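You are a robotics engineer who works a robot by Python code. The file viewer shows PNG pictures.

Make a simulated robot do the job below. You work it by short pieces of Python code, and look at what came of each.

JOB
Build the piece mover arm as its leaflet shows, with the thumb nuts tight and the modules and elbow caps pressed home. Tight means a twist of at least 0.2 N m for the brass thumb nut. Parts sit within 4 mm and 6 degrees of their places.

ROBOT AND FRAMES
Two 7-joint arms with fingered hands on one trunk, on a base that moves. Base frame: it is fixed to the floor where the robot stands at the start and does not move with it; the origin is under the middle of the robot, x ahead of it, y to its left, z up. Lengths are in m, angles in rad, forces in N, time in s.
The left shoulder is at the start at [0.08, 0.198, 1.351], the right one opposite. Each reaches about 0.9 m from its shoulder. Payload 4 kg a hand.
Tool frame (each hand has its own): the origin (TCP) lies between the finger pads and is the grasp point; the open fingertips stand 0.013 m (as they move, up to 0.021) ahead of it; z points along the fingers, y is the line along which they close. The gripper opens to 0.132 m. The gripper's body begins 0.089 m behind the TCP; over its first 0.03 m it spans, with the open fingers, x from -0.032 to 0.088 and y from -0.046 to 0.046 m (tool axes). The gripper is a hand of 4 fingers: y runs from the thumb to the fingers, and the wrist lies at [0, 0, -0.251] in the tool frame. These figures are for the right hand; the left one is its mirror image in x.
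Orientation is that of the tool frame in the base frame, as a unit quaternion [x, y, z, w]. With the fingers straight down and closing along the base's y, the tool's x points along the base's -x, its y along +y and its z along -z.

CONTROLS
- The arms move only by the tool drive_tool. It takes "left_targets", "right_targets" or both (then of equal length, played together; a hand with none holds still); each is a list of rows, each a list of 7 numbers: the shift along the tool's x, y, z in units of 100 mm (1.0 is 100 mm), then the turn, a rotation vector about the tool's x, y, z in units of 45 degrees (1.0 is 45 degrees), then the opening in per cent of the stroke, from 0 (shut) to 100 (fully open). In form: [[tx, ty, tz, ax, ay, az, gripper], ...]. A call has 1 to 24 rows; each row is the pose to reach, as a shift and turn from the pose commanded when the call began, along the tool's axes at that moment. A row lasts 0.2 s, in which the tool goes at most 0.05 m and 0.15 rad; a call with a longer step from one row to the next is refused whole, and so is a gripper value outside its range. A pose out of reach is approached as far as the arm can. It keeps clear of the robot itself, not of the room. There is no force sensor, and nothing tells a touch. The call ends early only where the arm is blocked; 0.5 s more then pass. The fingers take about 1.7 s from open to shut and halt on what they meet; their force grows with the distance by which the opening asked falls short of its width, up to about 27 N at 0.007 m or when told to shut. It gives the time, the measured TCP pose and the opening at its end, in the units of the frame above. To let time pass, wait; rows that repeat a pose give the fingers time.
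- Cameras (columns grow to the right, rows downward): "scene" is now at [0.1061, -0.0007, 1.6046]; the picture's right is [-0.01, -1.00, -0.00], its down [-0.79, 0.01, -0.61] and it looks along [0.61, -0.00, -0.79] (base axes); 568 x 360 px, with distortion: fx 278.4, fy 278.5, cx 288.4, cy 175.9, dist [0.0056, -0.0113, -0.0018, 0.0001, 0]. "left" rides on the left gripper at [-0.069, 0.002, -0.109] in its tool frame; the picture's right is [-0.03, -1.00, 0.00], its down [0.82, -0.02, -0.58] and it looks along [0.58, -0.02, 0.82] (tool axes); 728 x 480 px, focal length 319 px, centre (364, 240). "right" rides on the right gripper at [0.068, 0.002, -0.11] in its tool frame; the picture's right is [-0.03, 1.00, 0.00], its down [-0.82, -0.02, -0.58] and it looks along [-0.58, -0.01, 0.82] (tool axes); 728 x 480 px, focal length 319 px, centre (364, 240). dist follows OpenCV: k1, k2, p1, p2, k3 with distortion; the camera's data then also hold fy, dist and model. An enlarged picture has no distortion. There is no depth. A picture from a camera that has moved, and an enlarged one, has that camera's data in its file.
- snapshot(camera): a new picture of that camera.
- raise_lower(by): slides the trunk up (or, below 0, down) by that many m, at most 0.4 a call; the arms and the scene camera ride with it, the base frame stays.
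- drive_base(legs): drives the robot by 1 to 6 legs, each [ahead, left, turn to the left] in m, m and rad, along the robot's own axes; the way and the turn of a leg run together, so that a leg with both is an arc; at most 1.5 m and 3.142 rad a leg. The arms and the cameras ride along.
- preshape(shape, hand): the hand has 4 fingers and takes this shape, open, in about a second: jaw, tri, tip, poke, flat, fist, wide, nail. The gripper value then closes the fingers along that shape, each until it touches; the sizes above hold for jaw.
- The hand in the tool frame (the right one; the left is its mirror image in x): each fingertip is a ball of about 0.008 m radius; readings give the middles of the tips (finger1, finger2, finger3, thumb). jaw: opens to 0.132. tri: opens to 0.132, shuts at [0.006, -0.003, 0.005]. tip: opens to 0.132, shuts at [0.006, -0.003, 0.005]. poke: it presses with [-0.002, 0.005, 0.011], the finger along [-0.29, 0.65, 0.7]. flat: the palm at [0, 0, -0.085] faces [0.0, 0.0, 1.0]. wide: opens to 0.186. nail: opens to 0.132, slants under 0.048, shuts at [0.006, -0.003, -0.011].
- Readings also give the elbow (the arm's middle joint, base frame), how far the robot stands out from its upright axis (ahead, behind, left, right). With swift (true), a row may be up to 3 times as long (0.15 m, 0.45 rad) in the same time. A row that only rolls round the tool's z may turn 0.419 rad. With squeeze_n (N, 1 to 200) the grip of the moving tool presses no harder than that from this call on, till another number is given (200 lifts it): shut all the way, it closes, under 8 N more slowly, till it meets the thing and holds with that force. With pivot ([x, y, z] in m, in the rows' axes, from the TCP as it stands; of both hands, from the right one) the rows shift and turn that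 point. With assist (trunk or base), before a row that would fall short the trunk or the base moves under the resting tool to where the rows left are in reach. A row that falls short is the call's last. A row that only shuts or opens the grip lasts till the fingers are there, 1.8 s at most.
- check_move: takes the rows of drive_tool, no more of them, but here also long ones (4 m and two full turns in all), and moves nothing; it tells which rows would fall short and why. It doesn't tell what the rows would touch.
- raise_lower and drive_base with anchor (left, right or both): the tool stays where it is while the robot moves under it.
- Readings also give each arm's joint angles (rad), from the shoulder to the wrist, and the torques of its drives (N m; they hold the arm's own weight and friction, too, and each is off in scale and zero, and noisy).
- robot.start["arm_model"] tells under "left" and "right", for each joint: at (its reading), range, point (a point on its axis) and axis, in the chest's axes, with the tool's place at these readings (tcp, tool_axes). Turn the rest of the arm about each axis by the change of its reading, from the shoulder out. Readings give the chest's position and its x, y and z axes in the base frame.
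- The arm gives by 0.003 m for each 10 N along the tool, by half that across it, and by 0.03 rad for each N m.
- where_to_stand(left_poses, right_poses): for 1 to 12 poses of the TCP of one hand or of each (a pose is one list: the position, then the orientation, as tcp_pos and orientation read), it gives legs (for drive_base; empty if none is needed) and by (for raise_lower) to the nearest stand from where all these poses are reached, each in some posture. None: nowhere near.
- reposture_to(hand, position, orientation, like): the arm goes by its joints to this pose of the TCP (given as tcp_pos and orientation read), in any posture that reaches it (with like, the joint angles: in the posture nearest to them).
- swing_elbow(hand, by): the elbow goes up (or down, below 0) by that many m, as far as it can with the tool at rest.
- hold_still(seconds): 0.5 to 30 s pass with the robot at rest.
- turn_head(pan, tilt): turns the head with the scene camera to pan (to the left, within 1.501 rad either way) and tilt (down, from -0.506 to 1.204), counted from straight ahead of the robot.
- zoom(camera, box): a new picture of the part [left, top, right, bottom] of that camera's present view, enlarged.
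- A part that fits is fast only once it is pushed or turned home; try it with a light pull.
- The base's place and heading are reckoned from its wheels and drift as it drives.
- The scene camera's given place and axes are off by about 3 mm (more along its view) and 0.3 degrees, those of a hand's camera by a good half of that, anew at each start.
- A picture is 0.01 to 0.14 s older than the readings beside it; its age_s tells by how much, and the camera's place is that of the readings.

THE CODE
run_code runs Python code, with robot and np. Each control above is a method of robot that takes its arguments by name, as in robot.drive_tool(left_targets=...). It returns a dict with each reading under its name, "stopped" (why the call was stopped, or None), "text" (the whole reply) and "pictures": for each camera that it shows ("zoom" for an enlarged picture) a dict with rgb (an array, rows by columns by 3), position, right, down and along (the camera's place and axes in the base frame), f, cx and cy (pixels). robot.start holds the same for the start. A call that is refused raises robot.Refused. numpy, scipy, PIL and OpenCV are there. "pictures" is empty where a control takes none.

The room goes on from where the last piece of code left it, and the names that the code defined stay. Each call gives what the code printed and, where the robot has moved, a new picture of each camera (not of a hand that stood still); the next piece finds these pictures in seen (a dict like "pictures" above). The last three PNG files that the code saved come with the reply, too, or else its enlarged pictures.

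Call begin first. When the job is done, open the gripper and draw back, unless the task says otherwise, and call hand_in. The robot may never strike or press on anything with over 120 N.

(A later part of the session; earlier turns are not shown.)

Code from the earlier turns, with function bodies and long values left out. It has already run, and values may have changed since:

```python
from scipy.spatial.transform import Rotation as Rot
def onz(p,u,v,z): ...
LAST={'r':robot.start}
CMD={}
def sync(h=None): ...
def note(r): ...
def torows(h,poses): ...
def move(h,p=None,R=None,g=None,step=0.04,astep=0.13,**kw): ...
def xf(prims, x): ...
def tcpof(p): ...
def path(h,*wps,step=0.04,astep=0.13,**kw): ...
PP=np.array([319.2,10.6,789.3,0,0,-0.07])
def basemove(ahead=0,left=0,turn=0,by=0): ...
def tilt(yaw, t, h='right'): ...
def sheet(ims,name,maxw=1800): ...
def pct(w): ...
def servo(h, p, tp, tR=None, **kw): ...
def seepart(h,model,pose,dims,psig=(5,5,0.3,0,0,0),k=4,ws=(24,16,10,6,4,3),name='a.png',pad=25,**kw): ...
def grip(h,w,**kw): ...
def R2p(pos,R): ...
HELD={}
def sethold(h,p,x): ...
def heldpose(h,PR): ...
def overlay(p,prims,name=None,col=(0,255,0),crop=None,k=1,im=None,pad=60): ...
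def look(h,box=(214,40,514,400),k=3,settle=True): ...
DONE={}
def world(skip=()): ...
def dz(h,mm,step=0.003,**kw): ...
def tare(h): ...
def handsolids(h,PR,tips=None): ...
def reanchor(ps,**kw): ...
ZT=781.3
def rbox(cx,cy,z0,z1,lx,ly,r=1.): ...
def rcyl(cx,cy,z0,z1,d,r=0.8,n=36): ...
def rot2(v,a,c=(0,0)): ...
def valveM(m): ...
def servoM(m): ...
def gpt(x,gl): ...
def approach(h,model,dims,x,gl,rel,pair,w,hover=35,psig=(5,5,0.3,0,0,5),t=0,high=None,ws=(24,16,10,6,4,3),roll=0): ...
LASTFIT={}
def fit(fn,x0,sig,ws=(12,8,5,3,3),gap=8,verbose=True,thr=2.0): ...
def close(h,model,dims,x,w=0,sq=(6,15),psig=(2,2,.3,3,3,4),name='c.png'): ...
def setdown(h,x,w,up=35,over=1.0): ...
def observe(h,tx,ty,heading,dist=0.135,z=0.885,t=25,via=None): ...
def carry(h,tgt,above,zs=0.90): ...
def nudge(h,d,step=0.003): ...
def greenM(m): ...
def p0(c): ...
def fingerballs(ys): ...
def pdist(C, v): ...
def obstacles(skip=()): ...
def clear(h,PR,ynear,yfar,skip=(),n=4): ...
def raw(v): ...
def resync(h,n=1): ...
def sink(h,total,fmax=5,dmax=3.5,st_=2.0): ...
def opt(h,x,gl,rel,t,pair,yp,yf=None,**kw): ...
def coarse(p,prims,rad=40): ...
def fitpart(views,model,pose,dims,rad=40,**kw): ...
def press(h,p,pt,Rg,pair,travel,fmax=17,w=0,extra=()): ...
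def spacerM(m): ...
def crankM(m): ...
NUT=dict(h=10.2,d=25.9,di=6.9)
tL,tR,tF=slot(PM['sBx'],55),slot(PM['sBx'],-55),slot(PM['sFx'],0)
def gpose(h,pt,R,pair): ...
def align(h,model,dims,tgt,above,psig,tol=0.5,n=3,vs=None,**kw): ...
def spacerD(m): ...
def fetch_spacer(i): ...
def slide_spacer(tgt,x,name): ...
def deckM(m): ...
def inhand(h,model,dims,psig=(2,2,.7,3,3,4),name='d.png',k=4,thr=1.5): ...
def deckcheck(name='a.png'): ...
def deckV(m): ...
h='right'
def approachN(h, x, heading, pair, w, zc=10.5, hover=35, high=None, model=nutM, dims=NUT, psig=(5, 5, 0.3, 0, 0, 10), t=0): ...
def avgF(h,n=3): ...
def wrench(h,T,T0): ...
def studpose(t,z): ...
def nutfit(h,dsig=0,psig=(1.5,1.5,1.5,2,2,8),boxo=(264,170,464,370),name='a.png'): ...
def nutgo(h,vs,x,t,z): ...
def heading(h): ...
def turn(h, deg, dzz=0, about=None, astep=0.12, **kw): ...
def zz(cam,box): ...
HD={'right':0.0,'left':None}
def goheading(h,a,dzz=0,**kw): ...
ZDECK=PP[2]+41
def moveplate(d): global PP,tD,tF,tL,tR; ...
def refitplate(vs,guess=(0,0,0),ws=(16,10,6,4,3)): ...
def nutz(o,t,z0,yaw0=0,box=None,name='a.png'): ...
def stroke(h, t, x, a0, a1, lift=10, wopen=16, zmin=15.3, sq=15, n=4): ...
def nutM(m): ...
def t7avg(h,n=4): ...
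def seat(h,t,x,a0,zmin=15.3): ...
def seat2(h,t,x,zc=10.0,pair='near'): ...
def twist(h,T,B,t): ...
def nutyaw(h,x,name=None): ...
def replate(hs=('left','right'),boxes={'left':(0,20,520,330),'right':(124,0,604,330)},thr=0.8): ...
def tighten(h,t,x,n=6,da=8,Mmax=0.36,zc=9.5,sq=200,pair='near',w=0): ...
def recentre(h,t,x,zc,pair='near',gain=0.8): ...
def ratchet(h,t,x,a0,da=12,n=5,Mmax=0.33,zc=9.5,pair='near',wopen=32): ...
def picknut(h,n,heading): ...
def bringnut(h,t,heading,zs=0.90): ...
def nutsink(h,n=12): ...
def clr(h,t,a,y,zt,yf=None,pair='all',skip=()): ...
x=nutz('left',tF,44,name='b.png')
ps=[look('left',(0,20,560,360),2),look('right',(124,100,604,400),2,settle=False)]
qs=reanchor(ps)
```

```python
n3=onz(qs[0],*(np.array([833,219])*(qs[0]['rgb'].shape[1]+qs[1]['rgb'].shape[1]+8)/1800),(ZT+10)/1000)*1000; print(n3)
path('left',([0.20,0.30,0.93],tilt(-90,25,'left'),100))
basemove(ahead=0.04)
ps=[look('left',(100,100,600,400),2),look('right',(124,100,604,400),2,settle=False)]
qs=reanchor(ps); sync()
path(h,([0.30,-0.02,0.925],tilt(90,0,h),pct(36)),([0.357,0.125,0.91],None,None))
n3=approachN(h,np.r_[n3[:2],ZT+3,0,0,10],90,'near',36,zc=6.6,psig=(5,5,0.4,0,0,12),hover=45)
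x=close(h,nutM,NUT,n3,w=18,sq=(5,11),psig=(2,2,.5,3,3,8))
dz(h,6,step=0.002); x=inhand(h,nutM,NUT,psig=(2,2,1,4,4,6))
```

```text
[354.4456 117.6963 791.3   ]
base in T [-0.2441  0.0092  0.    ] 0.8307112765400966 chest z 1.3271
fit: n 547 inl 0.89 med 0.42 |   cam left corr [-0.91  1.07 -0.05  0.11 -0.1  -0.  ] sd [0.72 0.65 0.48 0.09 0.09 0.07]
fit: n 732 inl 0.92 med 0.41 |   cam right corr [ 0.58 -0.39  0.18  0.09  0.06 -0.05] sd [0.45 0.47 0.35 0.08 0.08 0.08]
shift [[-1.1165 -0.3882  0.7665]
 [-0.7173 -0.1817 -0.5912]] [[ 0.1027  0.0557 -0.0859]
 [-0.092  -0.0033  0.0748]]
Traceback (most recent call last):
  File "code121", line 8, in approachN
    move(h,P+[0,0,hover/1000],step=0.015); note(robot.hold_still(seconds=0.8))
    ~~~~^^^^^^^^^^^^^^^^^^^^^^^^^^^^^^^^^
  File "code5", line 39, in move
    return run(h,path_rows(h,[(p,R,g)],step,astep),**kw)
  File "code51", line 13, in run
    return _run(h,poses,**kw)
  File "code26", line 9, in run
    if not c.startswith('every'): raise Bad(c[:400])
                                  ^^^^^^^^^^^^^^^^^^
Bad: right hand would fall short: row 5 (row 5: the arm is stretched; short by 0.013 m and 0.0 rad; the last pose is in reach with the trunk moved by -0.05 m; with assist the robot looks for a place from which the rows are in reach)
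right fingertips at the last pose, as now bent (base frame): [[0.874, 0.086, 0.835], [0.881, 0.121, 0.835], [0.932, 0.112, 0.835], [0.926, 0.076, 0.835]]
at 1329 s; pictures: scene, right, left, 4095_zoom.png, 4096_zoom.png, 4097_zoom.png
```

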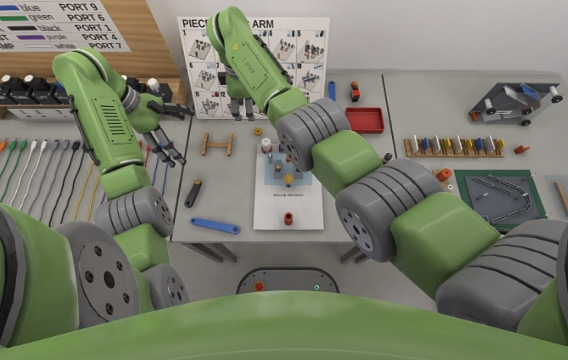

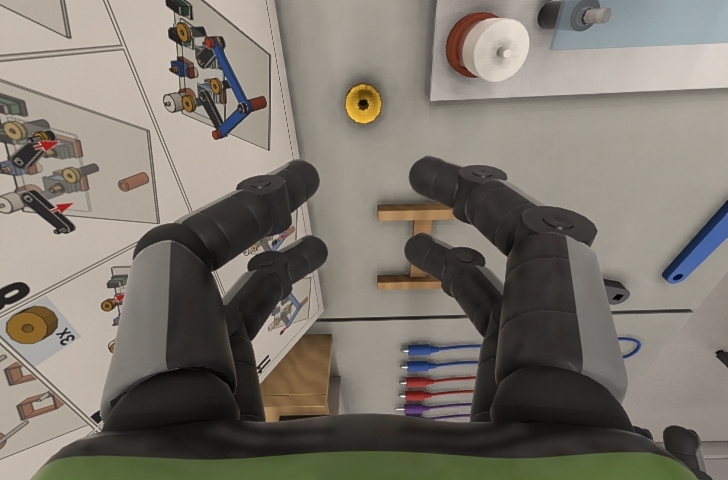

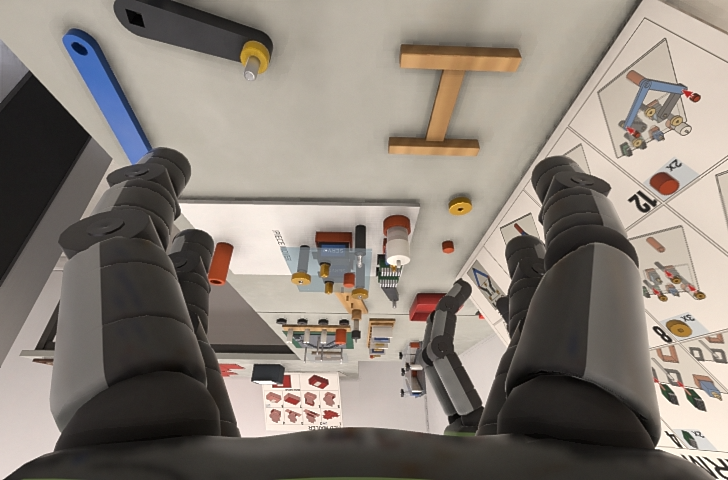

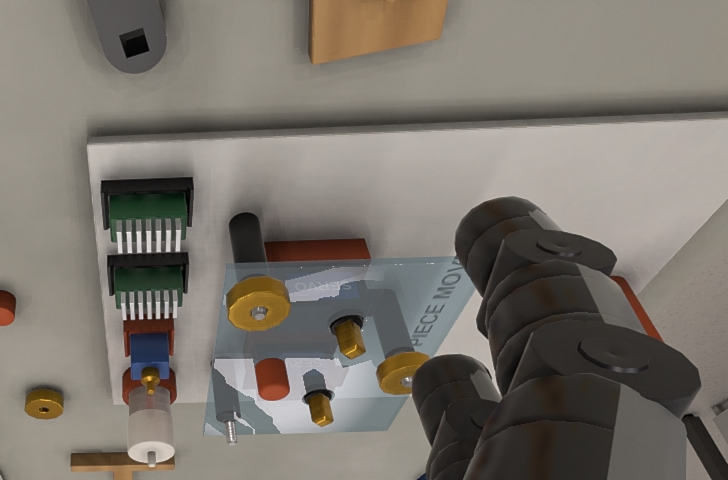

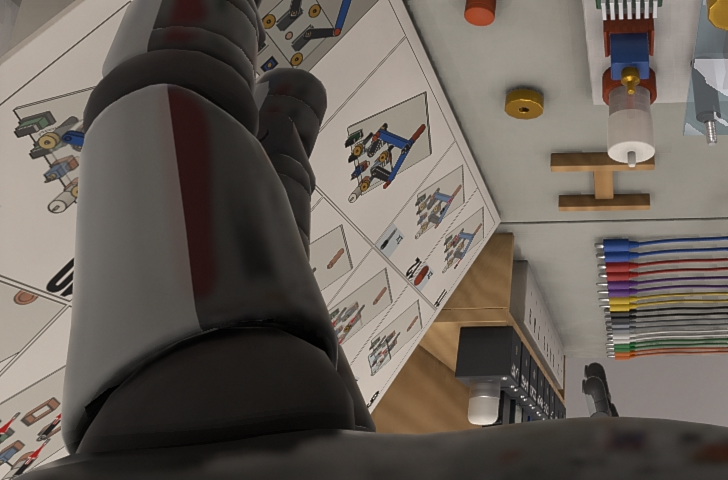

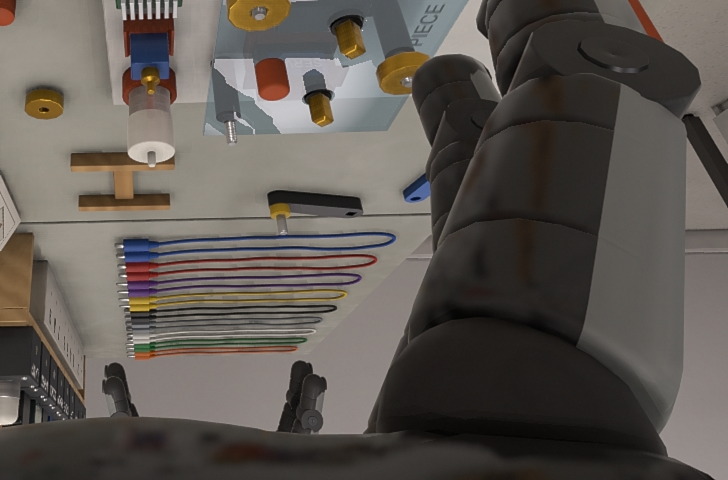

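```python
move(h,[0.305,0.09,0.925]); move('left',[0.19,0.28,0.93])
basemove(ahead=0.045,left=0.02)
ps=[look('left',(100,100,600,400),2),look('right',(364,0,728,200),2,settle=False)]
qs=reanchor(ps[:1]); sync()
print(robot.check_move(right_targets=torows(h,[(gpose(h,np.r_[n3[:2]/1000,0.79],tilt(90,0,h),'near'),tilt(90,0,h),30)]))['text'][:200])
n3=approachN(h,np.r_[n3[:2],ZT+3,0,0,10],90,'near',36,zc=6.6,psig=(5,5,0.4,0,0,12),hover=45)
x=close(h,nutM,NUT,n3,w=18,sq=(5,11),psig=(2,2,.5,3,3,8))
dz(h,6,step=0.002); x=inhand(h,nutM,NUT,psig=(2,2,1,4,4,6))
```

```text
base in T [-0.197   0.0267  0.    ] 0.9970577701864656 chest z 1.3275
fit: n 551 inl 0.91 med 0.39 |   cam left corr [-0.86  1.06  0.32  0.12 -0.09  0.07] sd [0.72 0.64 0.44 0.09 0.09 0.06]
shift [[-1.0342 -0.6853  0.5539]] [[ 0.1187 -0.0123 -0.1173]]
every row is in reach
right fingertips at the last pose, as now bent (base frame): [[0.876, 0.087, 0.791], [0.883, 0.122, 0.791], [0.934, 0.113, 0.791], [0.928, 0.077, 0.791]]
coarse [-1.  -3.2  0. ] [0.77] fit: n 165 inl 0.94 med 0.42 | pose [353.44 114.66 784.36   0.     0.     2.96] sd [0.04 0.09 0.29 0.   0.   0.92] 
coarse [ 0.6 -0.3  0. ] [0.87] fit: n 203 inl 0.92 med 0.71 | pose [353.97 114.19 784.44   0.     0.     2.61] sd [0.03 0.09 0.24 0.   0.   0.79] 
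rest [ 0.35 -0.9  -3.24]
width 0.0219 [[0.0175, 0.0179, 0.0049], [-0.018, 0.0115, 0.0017], [-0.0185, -0.011, 0.0024], [0.0183, -0.0175, 0.0045]]
width 0.018 [[0.0179, 0.0181, 0.0055], [-0.0183, 0.0089, 0.0034], [-0.0184, -0.0087, 0.0011], [0.0183, -0.0175, 0.0045]]
coarse [-0.3 -0.4  0. ] [0.86] fit: n 164 inl 0.98 med 0.25 | pose [353.63 113.76 784.38   0.28   0.03   1.7 ] sd [0.07 0.11 0.19 0.71 0.76 0.69] 
in hand mm [17.8597  0.9821 11.5408] axis [ 0.0061 -0.0016 -1.    ]
coarse [-0.  -0.5  0. ] [0.77] fit: n 165 inl 0.90 med 0.16 | pose [353.15 114.42 788.97  -0.11   0.9    1.35] sd [0.07 0.12 0.2  0.91 0.87 0.68] 
in hand mm [17.9977  1.0789 12.7099] axis [-0.0015 -0.016  -0.9999]
at 1349 s; pictures: scene, right, left, b.png, c.png, d.png
```

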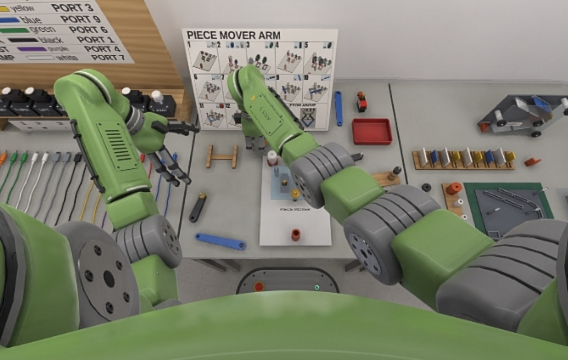

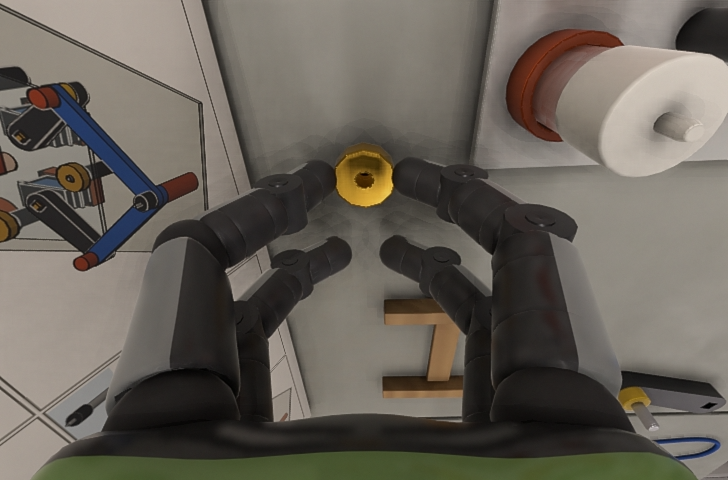

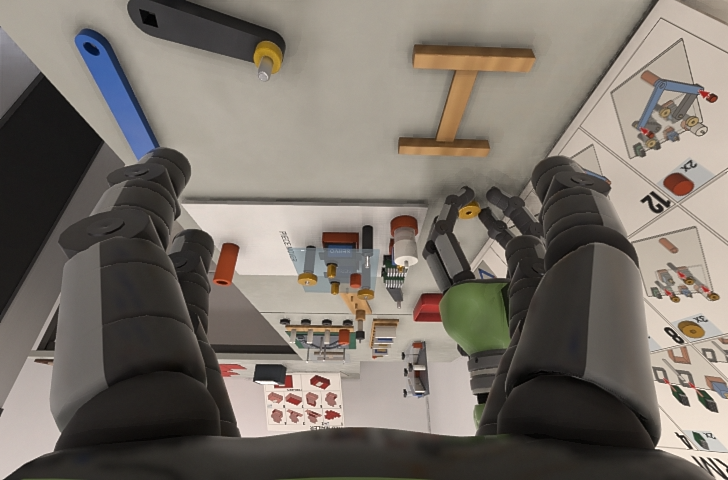

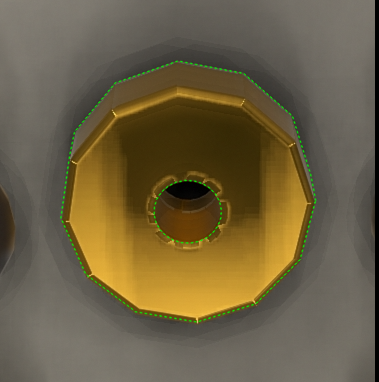

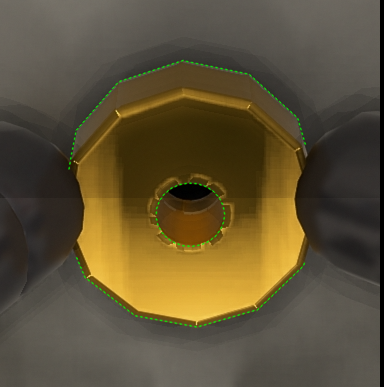

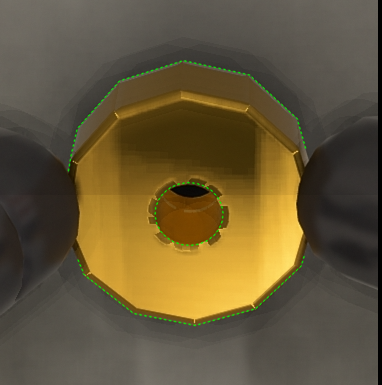

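```python
for i in range(2):
    note(robot.hold_still(seconds=1.5)); x=inhand(h,nutM,NUT,psig=(2,2,1,4,4,6))
```

```text
coarse [ 3.8 -0.7  0. ] [0.36] fit: n 161 inl 0.65 med 0.47 | pose [357.08 113.57 788.4    0.01   4.68  -1.57] sd [0.11 0.16 0.32 0.98 1.   1.14] 
in hand mm [18.8343 -2.7147 12.9248] axis [ 0.0014 -0.0822 -0.9966]
coarse [ 1.4 -0.2  0. ] [0.53] fit: n 169 inl 0.69 med 0.71 | pose [358.13 113.27 788.68   0.05   7.49  -2.21] sd [0.1  0.14 0.31 0.77 0.89 0.93] 
in hand mm [19.1141 -3.7735 12.6093] axis [ 0.002  -0.1308 -0.9914]
at 1353 s; pictures: scene, right, d.png
```

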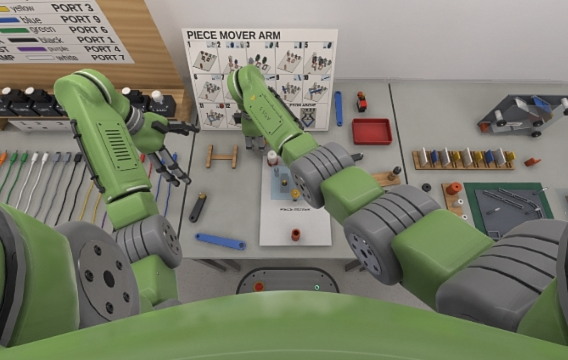

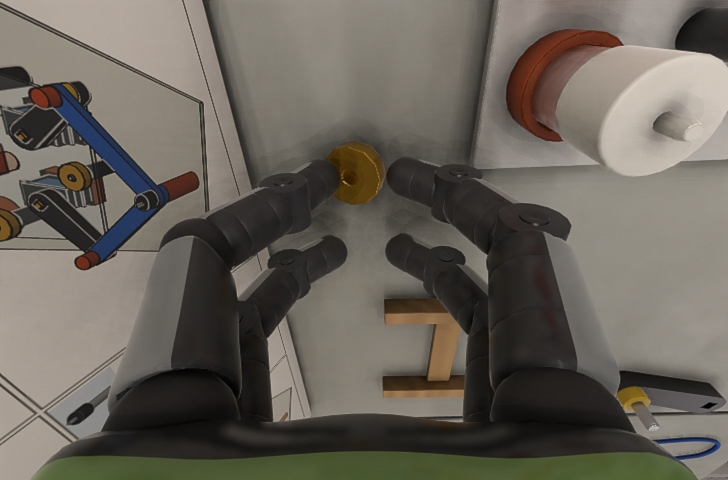

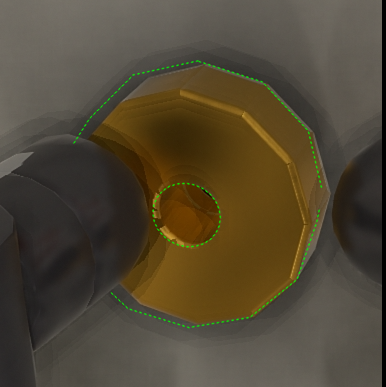

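```python
dz(h,4,step=0.002); grip(h,42,squeeze_n=200); dz(h,10,step=0.004); note(robot.hold_still(seconds=1.0))
p,n3=seepart(h,nutM,np.r_[356,114,ZT+3,0,0,0],NUT,psig=(5,5,.4,2,2,12),pad=35); print(LASTFIT['inl'])
```

```text
coarse [-0.1  0.8  0. ] [0.85] fit: n 185 inl 0.97 med 0.29 | pose [355.91 114.77 784.33   0.24  -0.51   0.71] sd [0.06 0.1  0.21 0.76 0.7  0.7 ] 
0.972972972972973
at 1358 s; pictures: scene, right, a.png
```

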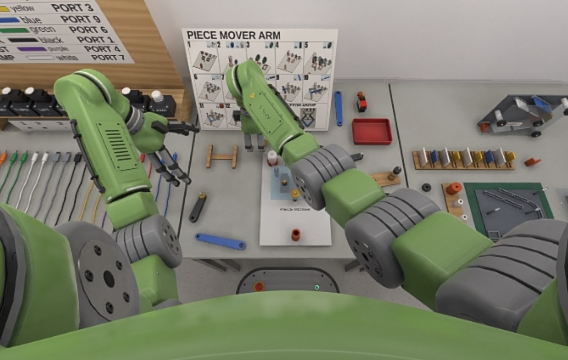

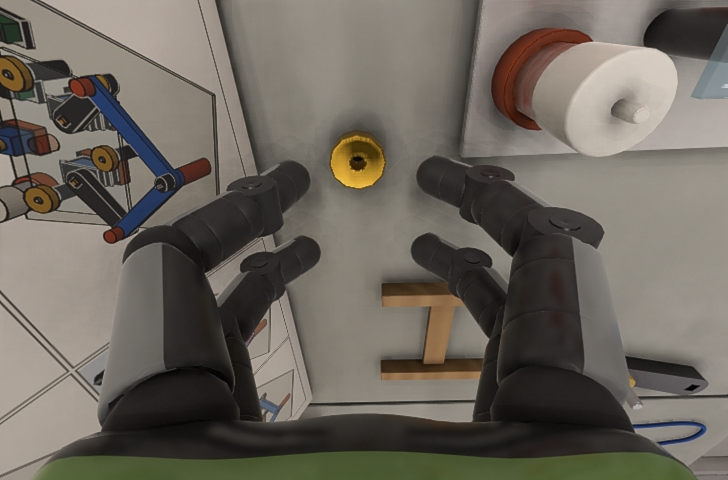

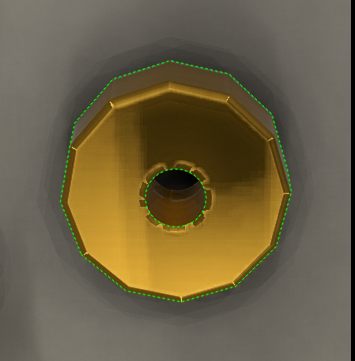

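```python
n3[3:5]=0
Rg=tilt(90,0,h); grip(h,30)
print(clear(h,(gpose(h,n3[:3]/1000+[0,0,0.0045],Rg,'all'),Rg),23,23))
servo(h,p,gpose(h,n3[:3]/1000+[0,0,0.016],Rg,'all'),Rg,step=0.006)
n3=approachN(h,n3,90,'all',30,zc=7.5,psig=(5,5,0.4,0,0,10),hover=12)
T0,Z0=avgF(h,2)
for i in range(6):
    dz(h,-1.0); T,Z=avgF(h,2); F=wrench(h,T,T0); print('cmd %.1f meas %.1f'%(CMD[h][0][2]*1000-ZT,Z[2]*1000-ZT),F.round(1))
    if F[2]>3.0: break
p,n3=seepart(h,nutM,n3,NUT,psig=(3,3,2,0,0,10),ws=(10,6,4,3),name='b.png'); sethold(h,p,n3)
```

```text
{'table': -2.2, 'pump': 1.9, 'plate': 6.4, 'ring': 8.0}
coarse [ 0.3 -0.5  0. ] [0.91] fit: n 175 inl 0.73 med 1.00 | pose [356.28 114.17 784.16   0.     0.     0.88] sd [0.05 0.14 0.32 0.   0.   1.01] 
coarse [-0.2  0.   0. ] [0.92] fit: n 182 inl 0.74 med 0.60 | pose [356.1  114.22 783.68   0.     0.     0.72] sd [0.04 0.13 0.24 0.   0.   0.85] 
rest [-0.66  0.61 -2.87]
cmd 13.9 meas 16.1 [-0.1  0.1  0.1]
cmd 12.9 meas 12.7 [0.4 0.2 0.5]
cmd 11.9 meas 12.7 [0.3 0.1 0.9]
cmd 10.9 meas 12.5 [-0.5 -0.1  3.9]
coarse [-1.2 -0.6  0. ] [0.9] fit: n 187 inl 0.73 med 0.49 | pose [354.9  114.63 781.47   0.     0.     1.02] sd [0.04 0.13 0.24 0.   0.   0.78] 
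in hand mm [-0.1768  1.9266 11.871 ] axis [ 0.0008 -0.0028 -1.    ]
at 1374 s; pictures: scene, right, a.png, b.png
```

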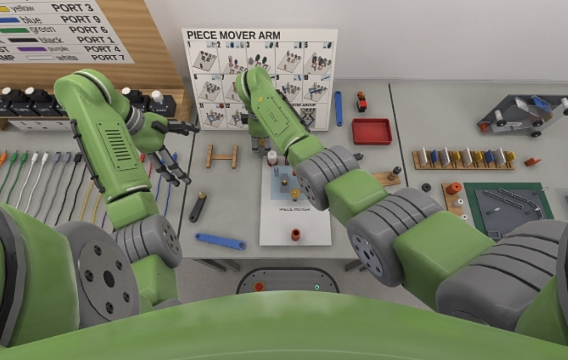

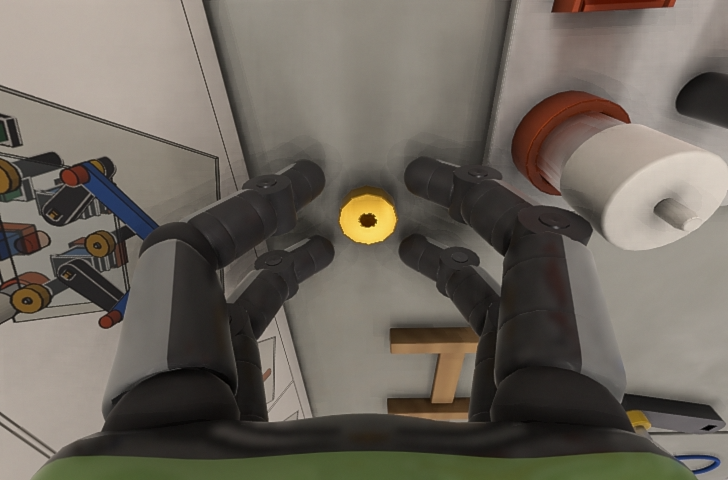

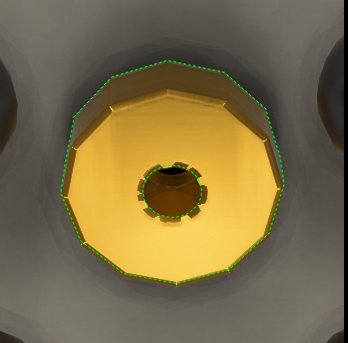

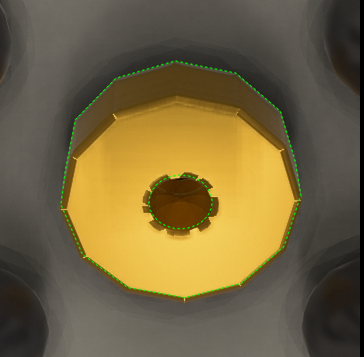

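```python
dz(h,0.5)
for w,s in ((14,5),(0,5),(0,15)): grip(h,w,squeeze_n=s)
print(LAST['r'][h+'_fingertips'])
dz(h,6,step=0.002); ims=[]
for i in range(3):
    p=look(h,(304,150,424,270),6)
    x0=R2p(CMD[h][0]+[0,0,-0.0103],Rot.from_euler('z',n3[5],degrees=True)) if i==0 else heldpose(h,tcpof(p))
    x,_=fitpart([p],nutM,x0,NUT,psig=(2,2,1,3,3,10),dsig=0,csig=(0,0),ws=(14,10,6,4,3),name=None,k=1); sethold(h,p,x)
    ims.append(overlay(p,xf(nutM(NUT),x))); note(robot.hold_still(seconds=3))
sheet(ims,'a.png')
```

```text
[[0.0184, 0.0024, 0.0039], [-0.0181, 0.002, 0.0027], [-0.0179, -0.004, 0.0053], [0.018, -0.0029, 0.0046]]
coarse [0.7 0.1 0. ] [0.56] fit: n 145 inl 0.63 med 0.62 | pose [356.8  114.24 787.94   0.15   1.62  -2.39] sd [0.06 0.37 0.44 0.82 0.56 1.05] 
in hand mm [ 0.0986 -0.2494 10.9792] axis [ 0.0028 -0.0291 -0.9996]
coarse [0. 0. 0.] [0.65] fit: n 144 inl 0.62 med 0.70 | pose [356.83 114.48 787.56   0.34   1.54  -2.78] sd [0.06 0.36 0.42 0.83 0.51 1.04] 
in hand mm [-0.1388 -0.2843 11.3224] axis [ 0.0061 -0.0276 -0.9996]
coarse [0. 0. 0.] [0.65] fit: n 143 inl 0.55 med 0.83 | pose [356.95 114.64 787.19   0.26   1.01  -4.86] sd [0.05 0.53 0.63 1.02 0.52 1.15] 
in hand mm [-0.3303 -0.3944 11.6625] axis [ 0.0048 -0.0185 -0.9998]
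at 1392 s; pictures: scene, right, a.png
```

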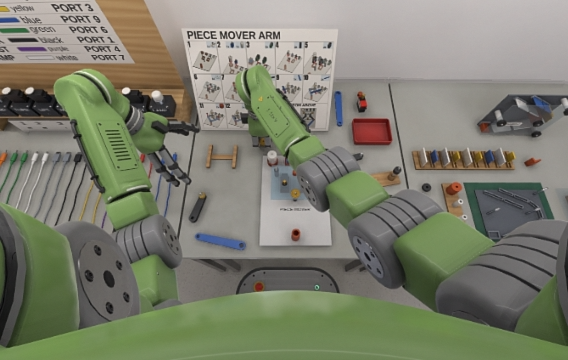

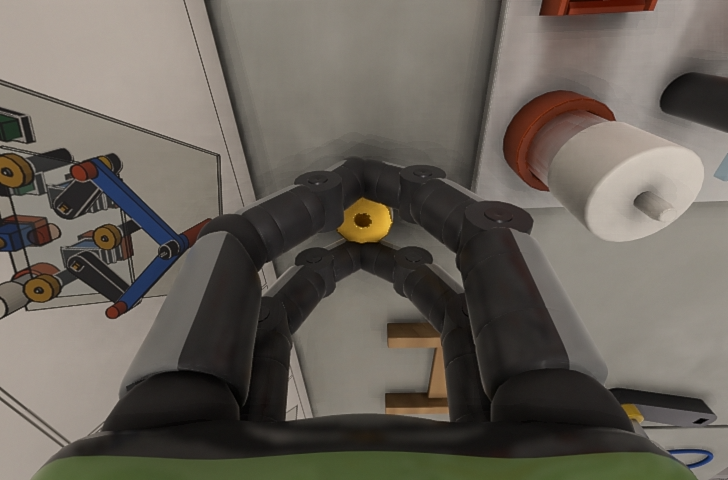

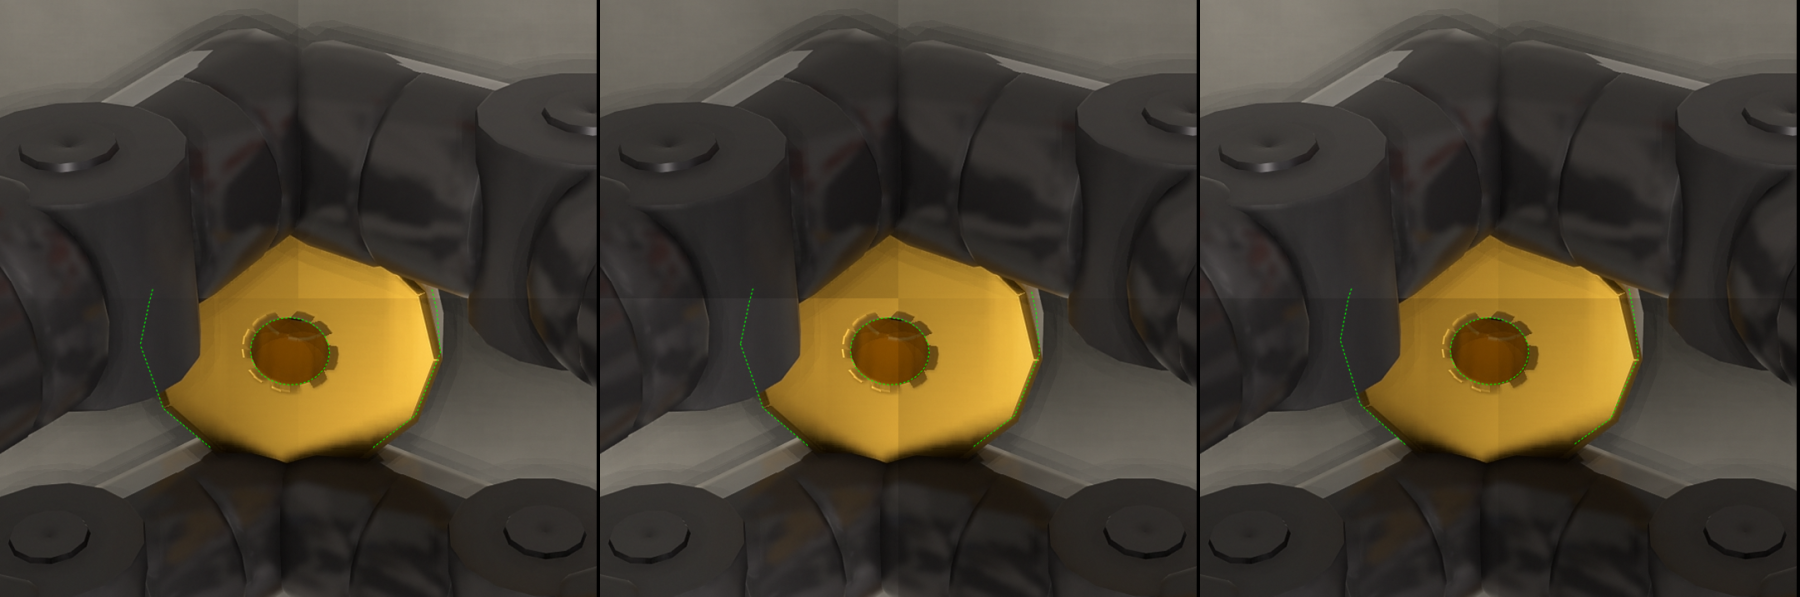

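```python
HELD[h]=(np.array([0.0005,-0.0002,0.0103]),HELD[h][1])
observe('left',tL[0]/1000,tL[1]/1000,-90,dist=0.19,z=0.90,t=25)
dz(h,30,step=0.01); bringnut(h,tL,180,zs=0.885)
vs,x,d=nutfit(h,psig=(1.5,1.5,1.5,3,3,8)); print(x[:2]-tL[:2],x[2]-PP[2])
nutgo(h,vs,x,tL,59.5)
vs,x,d=nutfit(h,psig=(1.5,1.5,1.5,3,3,8)); print(x[:2]-tL[:2],x[2]-PP[2])
```

```text
fit: n 1184 inl 0.65 med 0.70 |   cam right corr [-0.82 -0.66 -0.98  0.02  0.02 -0.13] sd [0.21 0.12 0.07 0.03 0.05 0.03]
fit: n 1150 inl 0.77 med 0.59 |   cam left corr [ 2.21 -0.02 -0.36  0.07 -0.04  0.04] sd [0.27 0.24 0.21 0.04 0.04 0.03]
fit: n 142 inl 0.84 med 0.45 | pose [244.23  69.41 855.02  -5.8    1.44  87.33] sd [0.15 0.08 0.09 0.57 1.1  2.1 ] 
in hand mm [-0.0025  0.2839 10.4867] axis [ 0.0273 -0.1046 -0.9941]
[0.5523 0.3838] 65.72083149629384
fit: n 1172 inl 0.64 med 0.75 |   cam right corr [-0.98 -0.77 -1.39  0.03  0.04 -0.05] sd [0.19 0.11 0.07 0.03 0.05 0.03]
fit: n 1110 inl 0.77 med 0.59 |   cam left corr [ 2.2   0.05 -0.45  0.08 -0.03  0.04] sd [0.29 0.24 0.21 0.04 0.04 0.03]
fit: n 141 inl 0.88 med 0.39 | pose [244.03  69.42 848.45  -5.72   2.05  87.6 ] sd [0.14 0.08 0.08 0.54 0.89 1.91] 
in hand mm [-0.0699  0.305  10.5533] axis [ 0.038  -0.1028 -0.994 ]
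[0.3516 0.3983] 59.14696995271663
at 1401 s; pictures: scene, right, left, a.png
```

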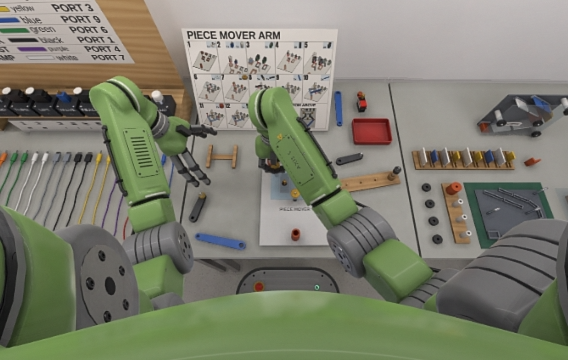

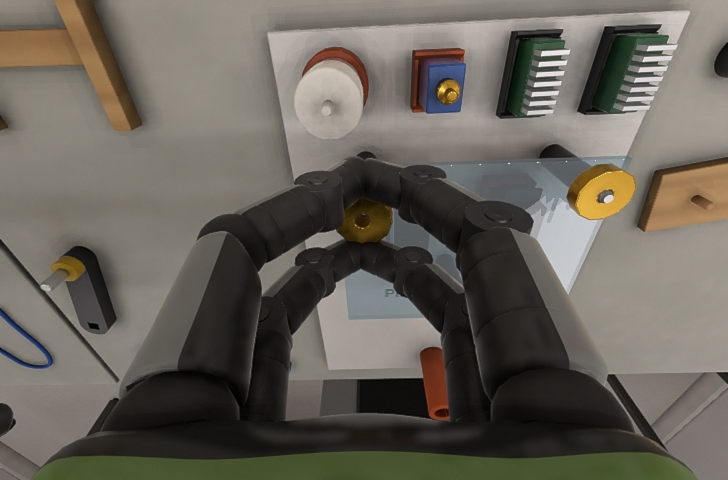

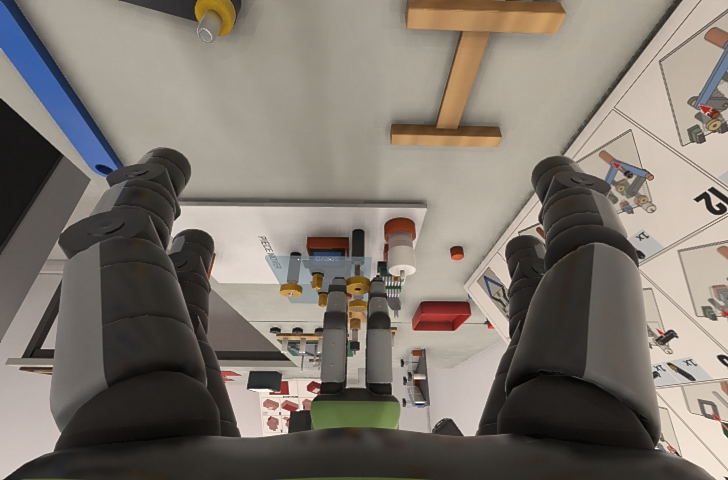

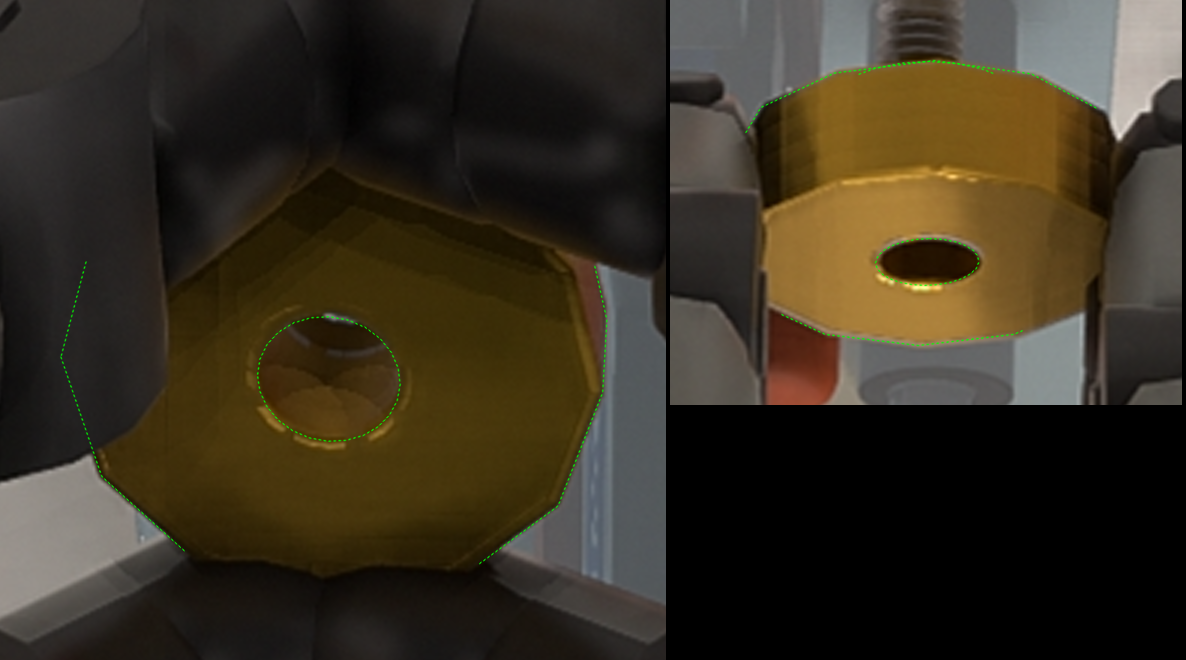

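```python
nudge(h,[-0.3,0,-1.0]); note(robot.hold_still(seconds=0.5)); tare(h)
nutsink(h,11)
vs,x,d=nutfit(h,psig=(1.5,1.5,2.5,4,4,8)); print(x[:2]-tL[:2],x[2]-PP[2])
```

```text
67.1/68.2 [-0.6 -0.8  0.7] 65.9/66.6 [-0.9 -0.8  0.7] 64.7/65.6 [-0.6 -0.2 -0.2] 63.5/62.9 [-0.1  0.3  0. ] 62.3/63.3 [-0.3  0.4  1.5] 61.1/62.9 [-1.  -0.3  4.2] 
fit: n 1151 inl 0.63 med 0.96 |   cam right corr [-1.64  0.27 -1.28  0.16  0.34 -0.28] sd [0.16 0.12 0.07 0.03 0.05 0.03]
fit: n 1038 inl 0.76 med 0.62 |   cam left corr [ 2.14  0.24 -0.45  0.1  -0.03  0.04] sd [0.31 0.26 0.22 0.04 0.05 0.03]
fit: n 139 inl 0.32 med 0.98 | pose [242.7   69.55 841.97  -4.43   2.56  89.49] sd [0.23 0.13 0.17 1.18 1.39 2.46] 
in hand mm [-0.0563 -0.4098 10.5169] axis [ 0.0496 -0.0781 -0.9957]
[-0.9734  0.5288] 52.66867541721467
at 1406 s; pictures: scene, right, a.png
```

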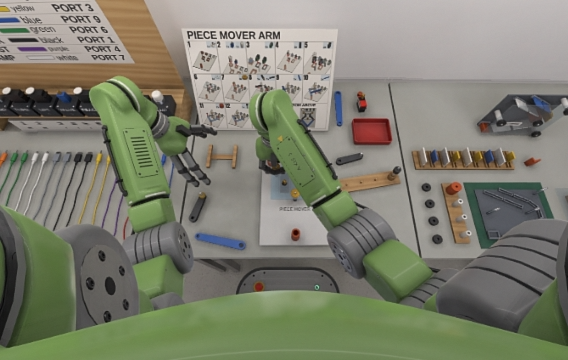

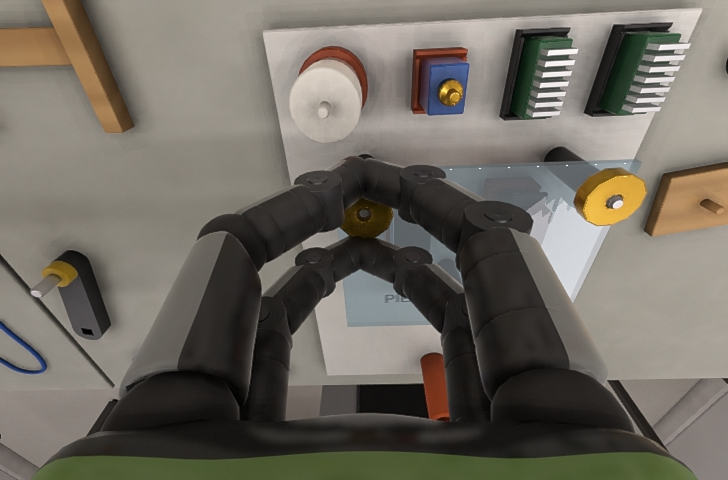

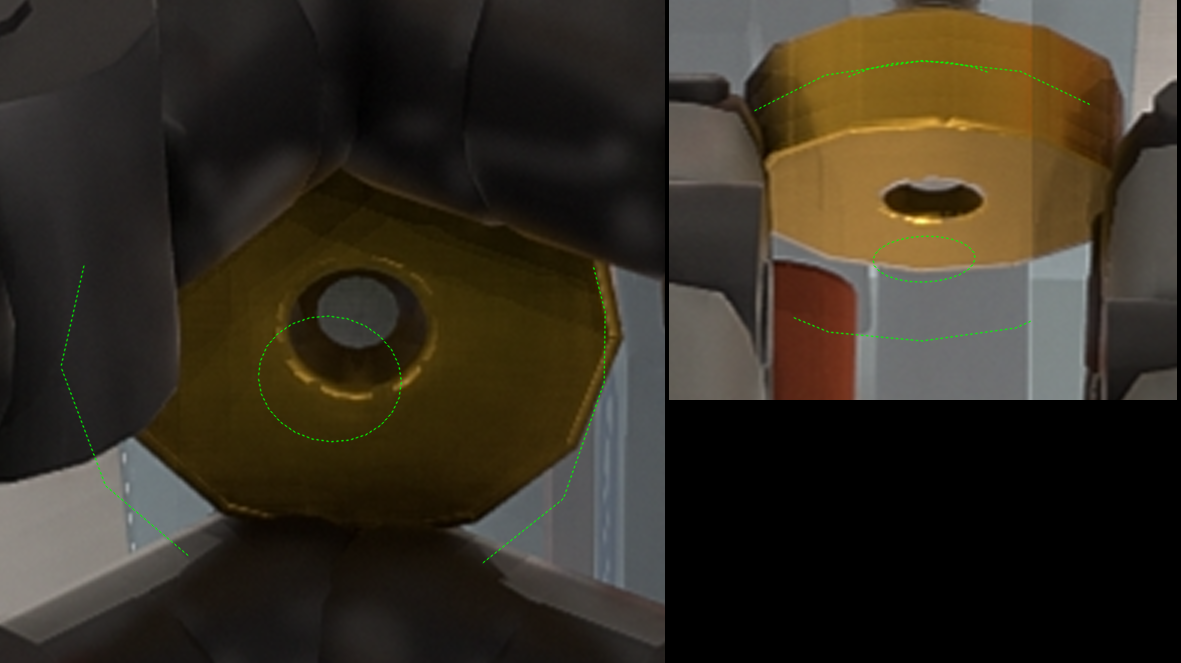

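```python
grip(h,13,squeeze_n=200); dz(h,10,step=0.004)
x=nutz('left',tL,47.9)
for i in range(3):
    z0=x[2]; stroke(h,tL,x,195,-75,lift=14,wopen=13,zmin=16.2); goheading(h,0,astep=0.4)
    x=nutz('left',tL,x[2]-PP[2]-0.7)
    if x[2]>z0-0.3 or x[2]<PP[2]+44.3: break
```

```text
nut z 47.80 yaw 28.2 inl 0.95 plate inl 0.76 shift px [-10.   2.]
err [-0.3  0.4  1.7] z 16.3 t7 [0.05, 0.05, 0.15, 0.12] tips [ 1.3  4.5 -1.3 -5.1] nut z 47.12 yaw 19.9 inl 0.96 plate inl 0.76 shift px [-9.  2.]
err [-0.4  1.3  1.7] z 16.7 t7 [0.09, 0.12, 0.14, 0.04] tips [ 1.7  4.8 -2.2 -4.8] nut z 46.45 yaw 10.9 inl 0.91 plate inl 0.75 shift px [-10.   2.]
err [0.2 0.2 2. ] z 16.7 t7 [0.14, 0.13, 0.11, 0.12] tips [ 0.7  2.9 -3.6 -6.5] nut z 45.73 yaw 28.6 inl 0.92 plate inl 0.76 shift px [-10.   2.]
at 1464 s; pictures: scene, right, a.png
```

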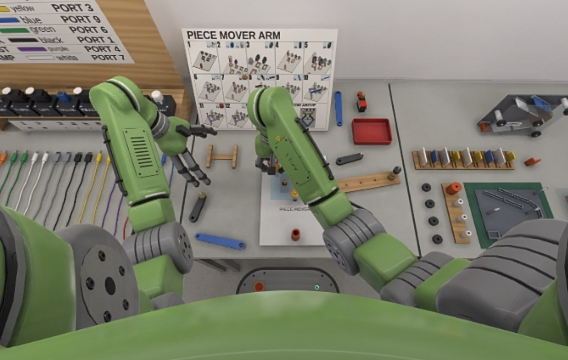

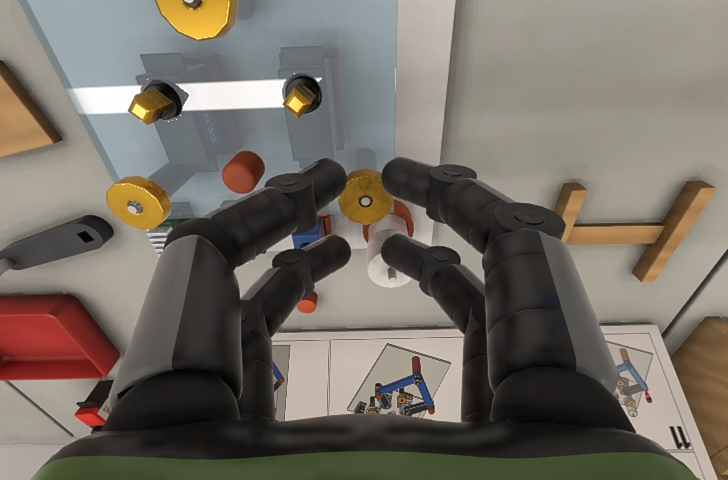

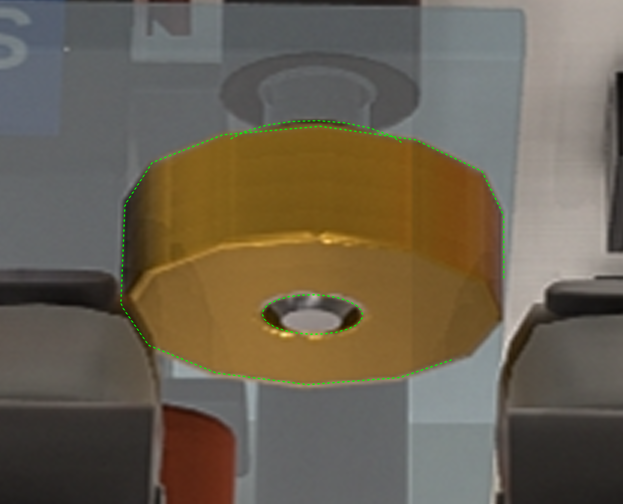

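```python
for i in range(4):
    z0=x[2]; stroke(h,tL,x,195,-75,lift=14,wopen=13,zmin=15.6,n=3); goheading(h,0,astep=0.4)
    x=nutz('left',tL,x[2]-PP[2]-0.5)
    if x[2]>z0-0.55 or x[2]<PP[2]+44.05: break
```

```text
err [-0.5  0.5  2. ] z 15.9 t7 [0.11, 0.04, 0.04] tips [ 2.6  4.3 -4.  -4.9] nut z 45.13 yaw 17.3 inl 0.89 plate inl 0.76 shift px [-10.   2.]
err [-0.2  1.   1.5] z 16.8 t7 [0.1, 0.15, 0.09] tips [ 1.4  5.6 -2.  -5.7] nut z 44.40 yaw 7.9 inl 0.96 plate inl 0.75 shift px [-9.  2.]
err [0.  0.9 1.8] z 16.2 t7 [0.11, 0.23] tips [ 1.6  3.5 -4.1 -5. ] nut z 44.02 yaw 23.6 inl 0.99 plate inl 0.77 shift px [-9.  1.]
at 1517 s; pictures: scene, a.png
```

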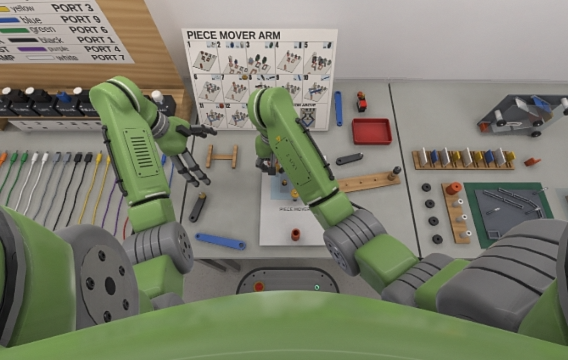

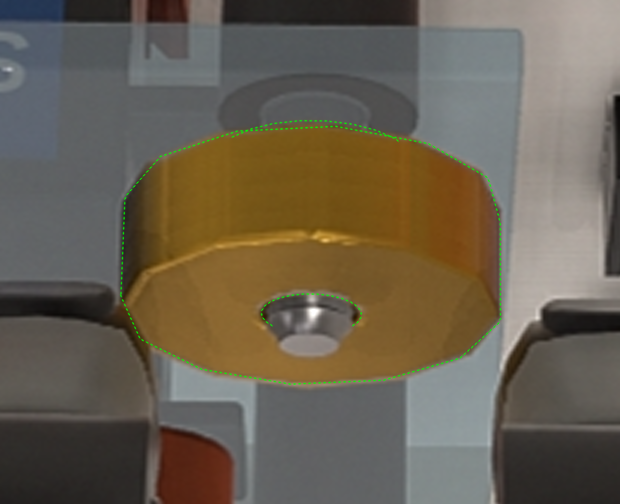

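```python
dz(h,12,step=0.006); goheading(h,143,astep=0.4); grip(h,30)
seat2(h,tL,x,10.4)
out=ratchet(h,tL,x,146,da=17,n=6,Mmax=0.305,zc=10.4,wopen=30)
```

```text
err [ 0.4 -0.5  2. ]
0: e [0.3 0.2 0.3] t7net 0.057 M 0.168 [-2.  -5.8  8.3] nut turned 3.0 (yaw 26.7 inl 0.85) wrist lag -0.05
1: e [ 0.1  0.2 -0. ] t7net 0.107 M 0.117 [ 1.5 -1.8 -1.8] nut turned -0.0 (yaw 27.5 inl 0.85) wrist lag -0.15
1: e [ 0.1  0.2 -0. ] t7net 0.153 M 0.156 [ 1.6 -1.9 -1.8] nut turned 7.6 (yaw 19.9 inl 0.88) wrist lag 0.13
2: e [-0.3  0.   0.2] t7net 0.003 M -0.000 [ 1.7 -1.1 -0.8] nut turned 0.4 (yaw 20.6 inl 0.81) wrist lag 0.34
2: e [-0.3  0.   0.2] t7net 0.150 M 0.156 [ 1.6 -2.1 -1.2] nut turned 1.2 (yaw 19.8 inl 0.87) wrist lag 0.50
3: e [-0.2  0.7  0.1] t7net 0.003 M -0.003 [ 0.4  0.2 -1.4] nut turned 0.3 (yaw 20.4 inl 0.82) wrist lag -0.03
3: e [-0.2  0.7  0.1] t7net 0.167 M 0.167 [ 0.3 -0.1 -1.3] nut turned 1.5 (yaw 19.2 inl 0.87) wrist lag 0.50
at 1586 s; pictures: scene, right, a.png
```

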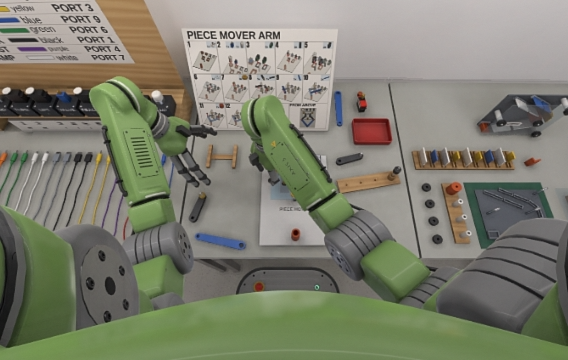

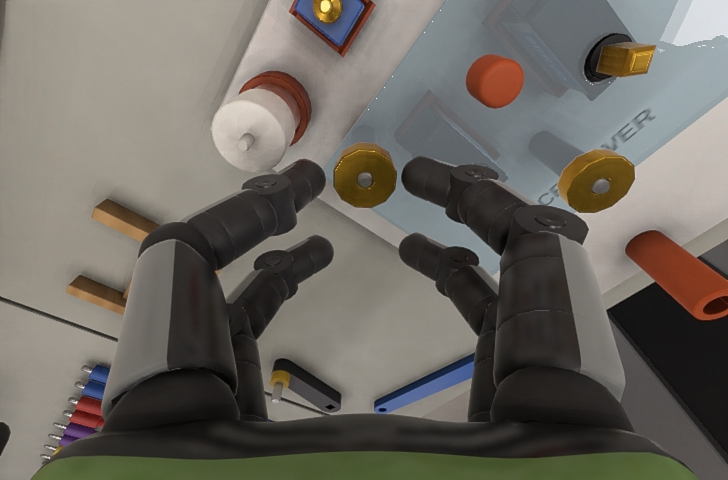

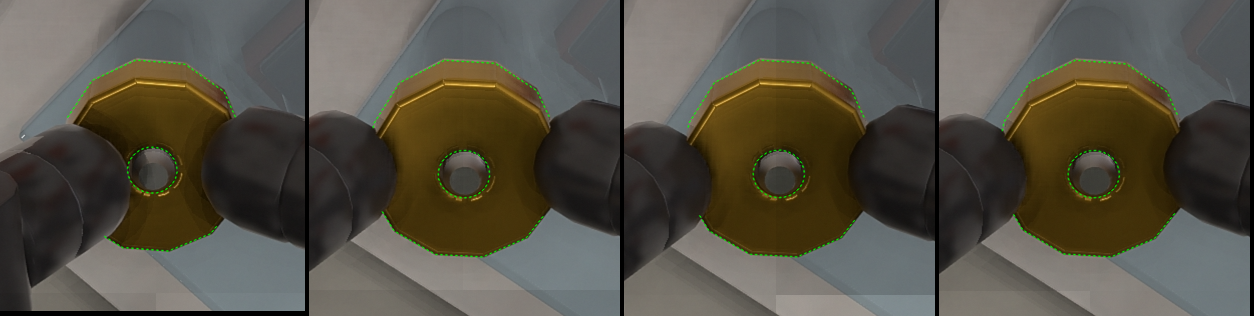

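```python
def ratchet(h,t,x,a0,da=12,n=5,Mmax=0.33,zc=9.5,pair='near',wopen=32,ns=2,back=0):
    ims=[]; out=[]
    for i in range(n):
        goheading(h,a0+2,about=t[:2]/1000,astep=0.1); goheading(h,a0,about=t[:2]/1000)
        e=recentre(h,t,x,zc,pair); B,s=t7avg(h,3); y0=nutyaw(h,x)
        grip(h,20,squeeze_n=6); grip(h,0,squeeze_n=200); L=[]; print('%d: e'%i,e.round(1),'yaw0 %.1f'%y0[0],(np.array(LAST['r'][h+'_fingertips'])*1000).round(1).tolist())
        for k in range(ns):
            goheading(h,HD[h]-da/ns,about=t[:2]/1000,astep=0.05); T,s=t7avg(h,3); F,M=twist(h,T,B,t); y=nutyaw(h,x); dn=(y0[0]-y[0]+6)%30-6
            L.append((M,dn)); print('   t7net %.3f M %.3f'%(T[6]-B[6],M),F.round(1),'nut turned %.1f (yaw %.1f inl %.2f) wrist lag %.2f'%(dn,y[0],y[1],y[2]-y0[2]))
            if np.hypot(*F[:2])>5 or M>Mmax: break
        ims.append(y[4]); out.append(L)
        if back: goheading(h,HD[h]+back,about=t[:2]/1000,astep=0.1)
        grip(h,wopen,squeeze_n=200)
        if max(m for m,_ in L)>Mmax or (i>0 and L[-1][1]<2 and out[-2][-1][1]<2): break
    sheet(ims,'a.png'); return out
out=ratchet(h,tL,x,146,da=21,ns=3,n=2,Mmax=0.305,zc=9.3,wopen=30,back=5)
```

```text
0: e [-0.1 -0.8  1. ] yaw0 20.3 [[17.9, 14.8, 4.6], [-18.1, 5.2, 0.5], [-17.3, -4.6, -0.4], [19.0, -14.5, 3.8]]
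   t7net 0.130 M 0.131 [ 4.4 -3.5 -2.6] nut turned 1.7 (yaw 18.6 inl 0.87) wrist lag 0.14
1: e [-0.1  0.2  0.6] yaw0 19.7 [[18.3, 15.1, 4.2], [-17.7, 4.9, 0.1], [-18.2, -5.8, 1.2], [19.5, -13.6, 4.1]]
   t7net 0.120 M 0.123 [ 4.2 -3.3 -3.9] nut turned 1.9 (yaw 17.9 inl 0.77) wrist lag 0.35
at 1612 s; pictures: scene, right, a.png
```

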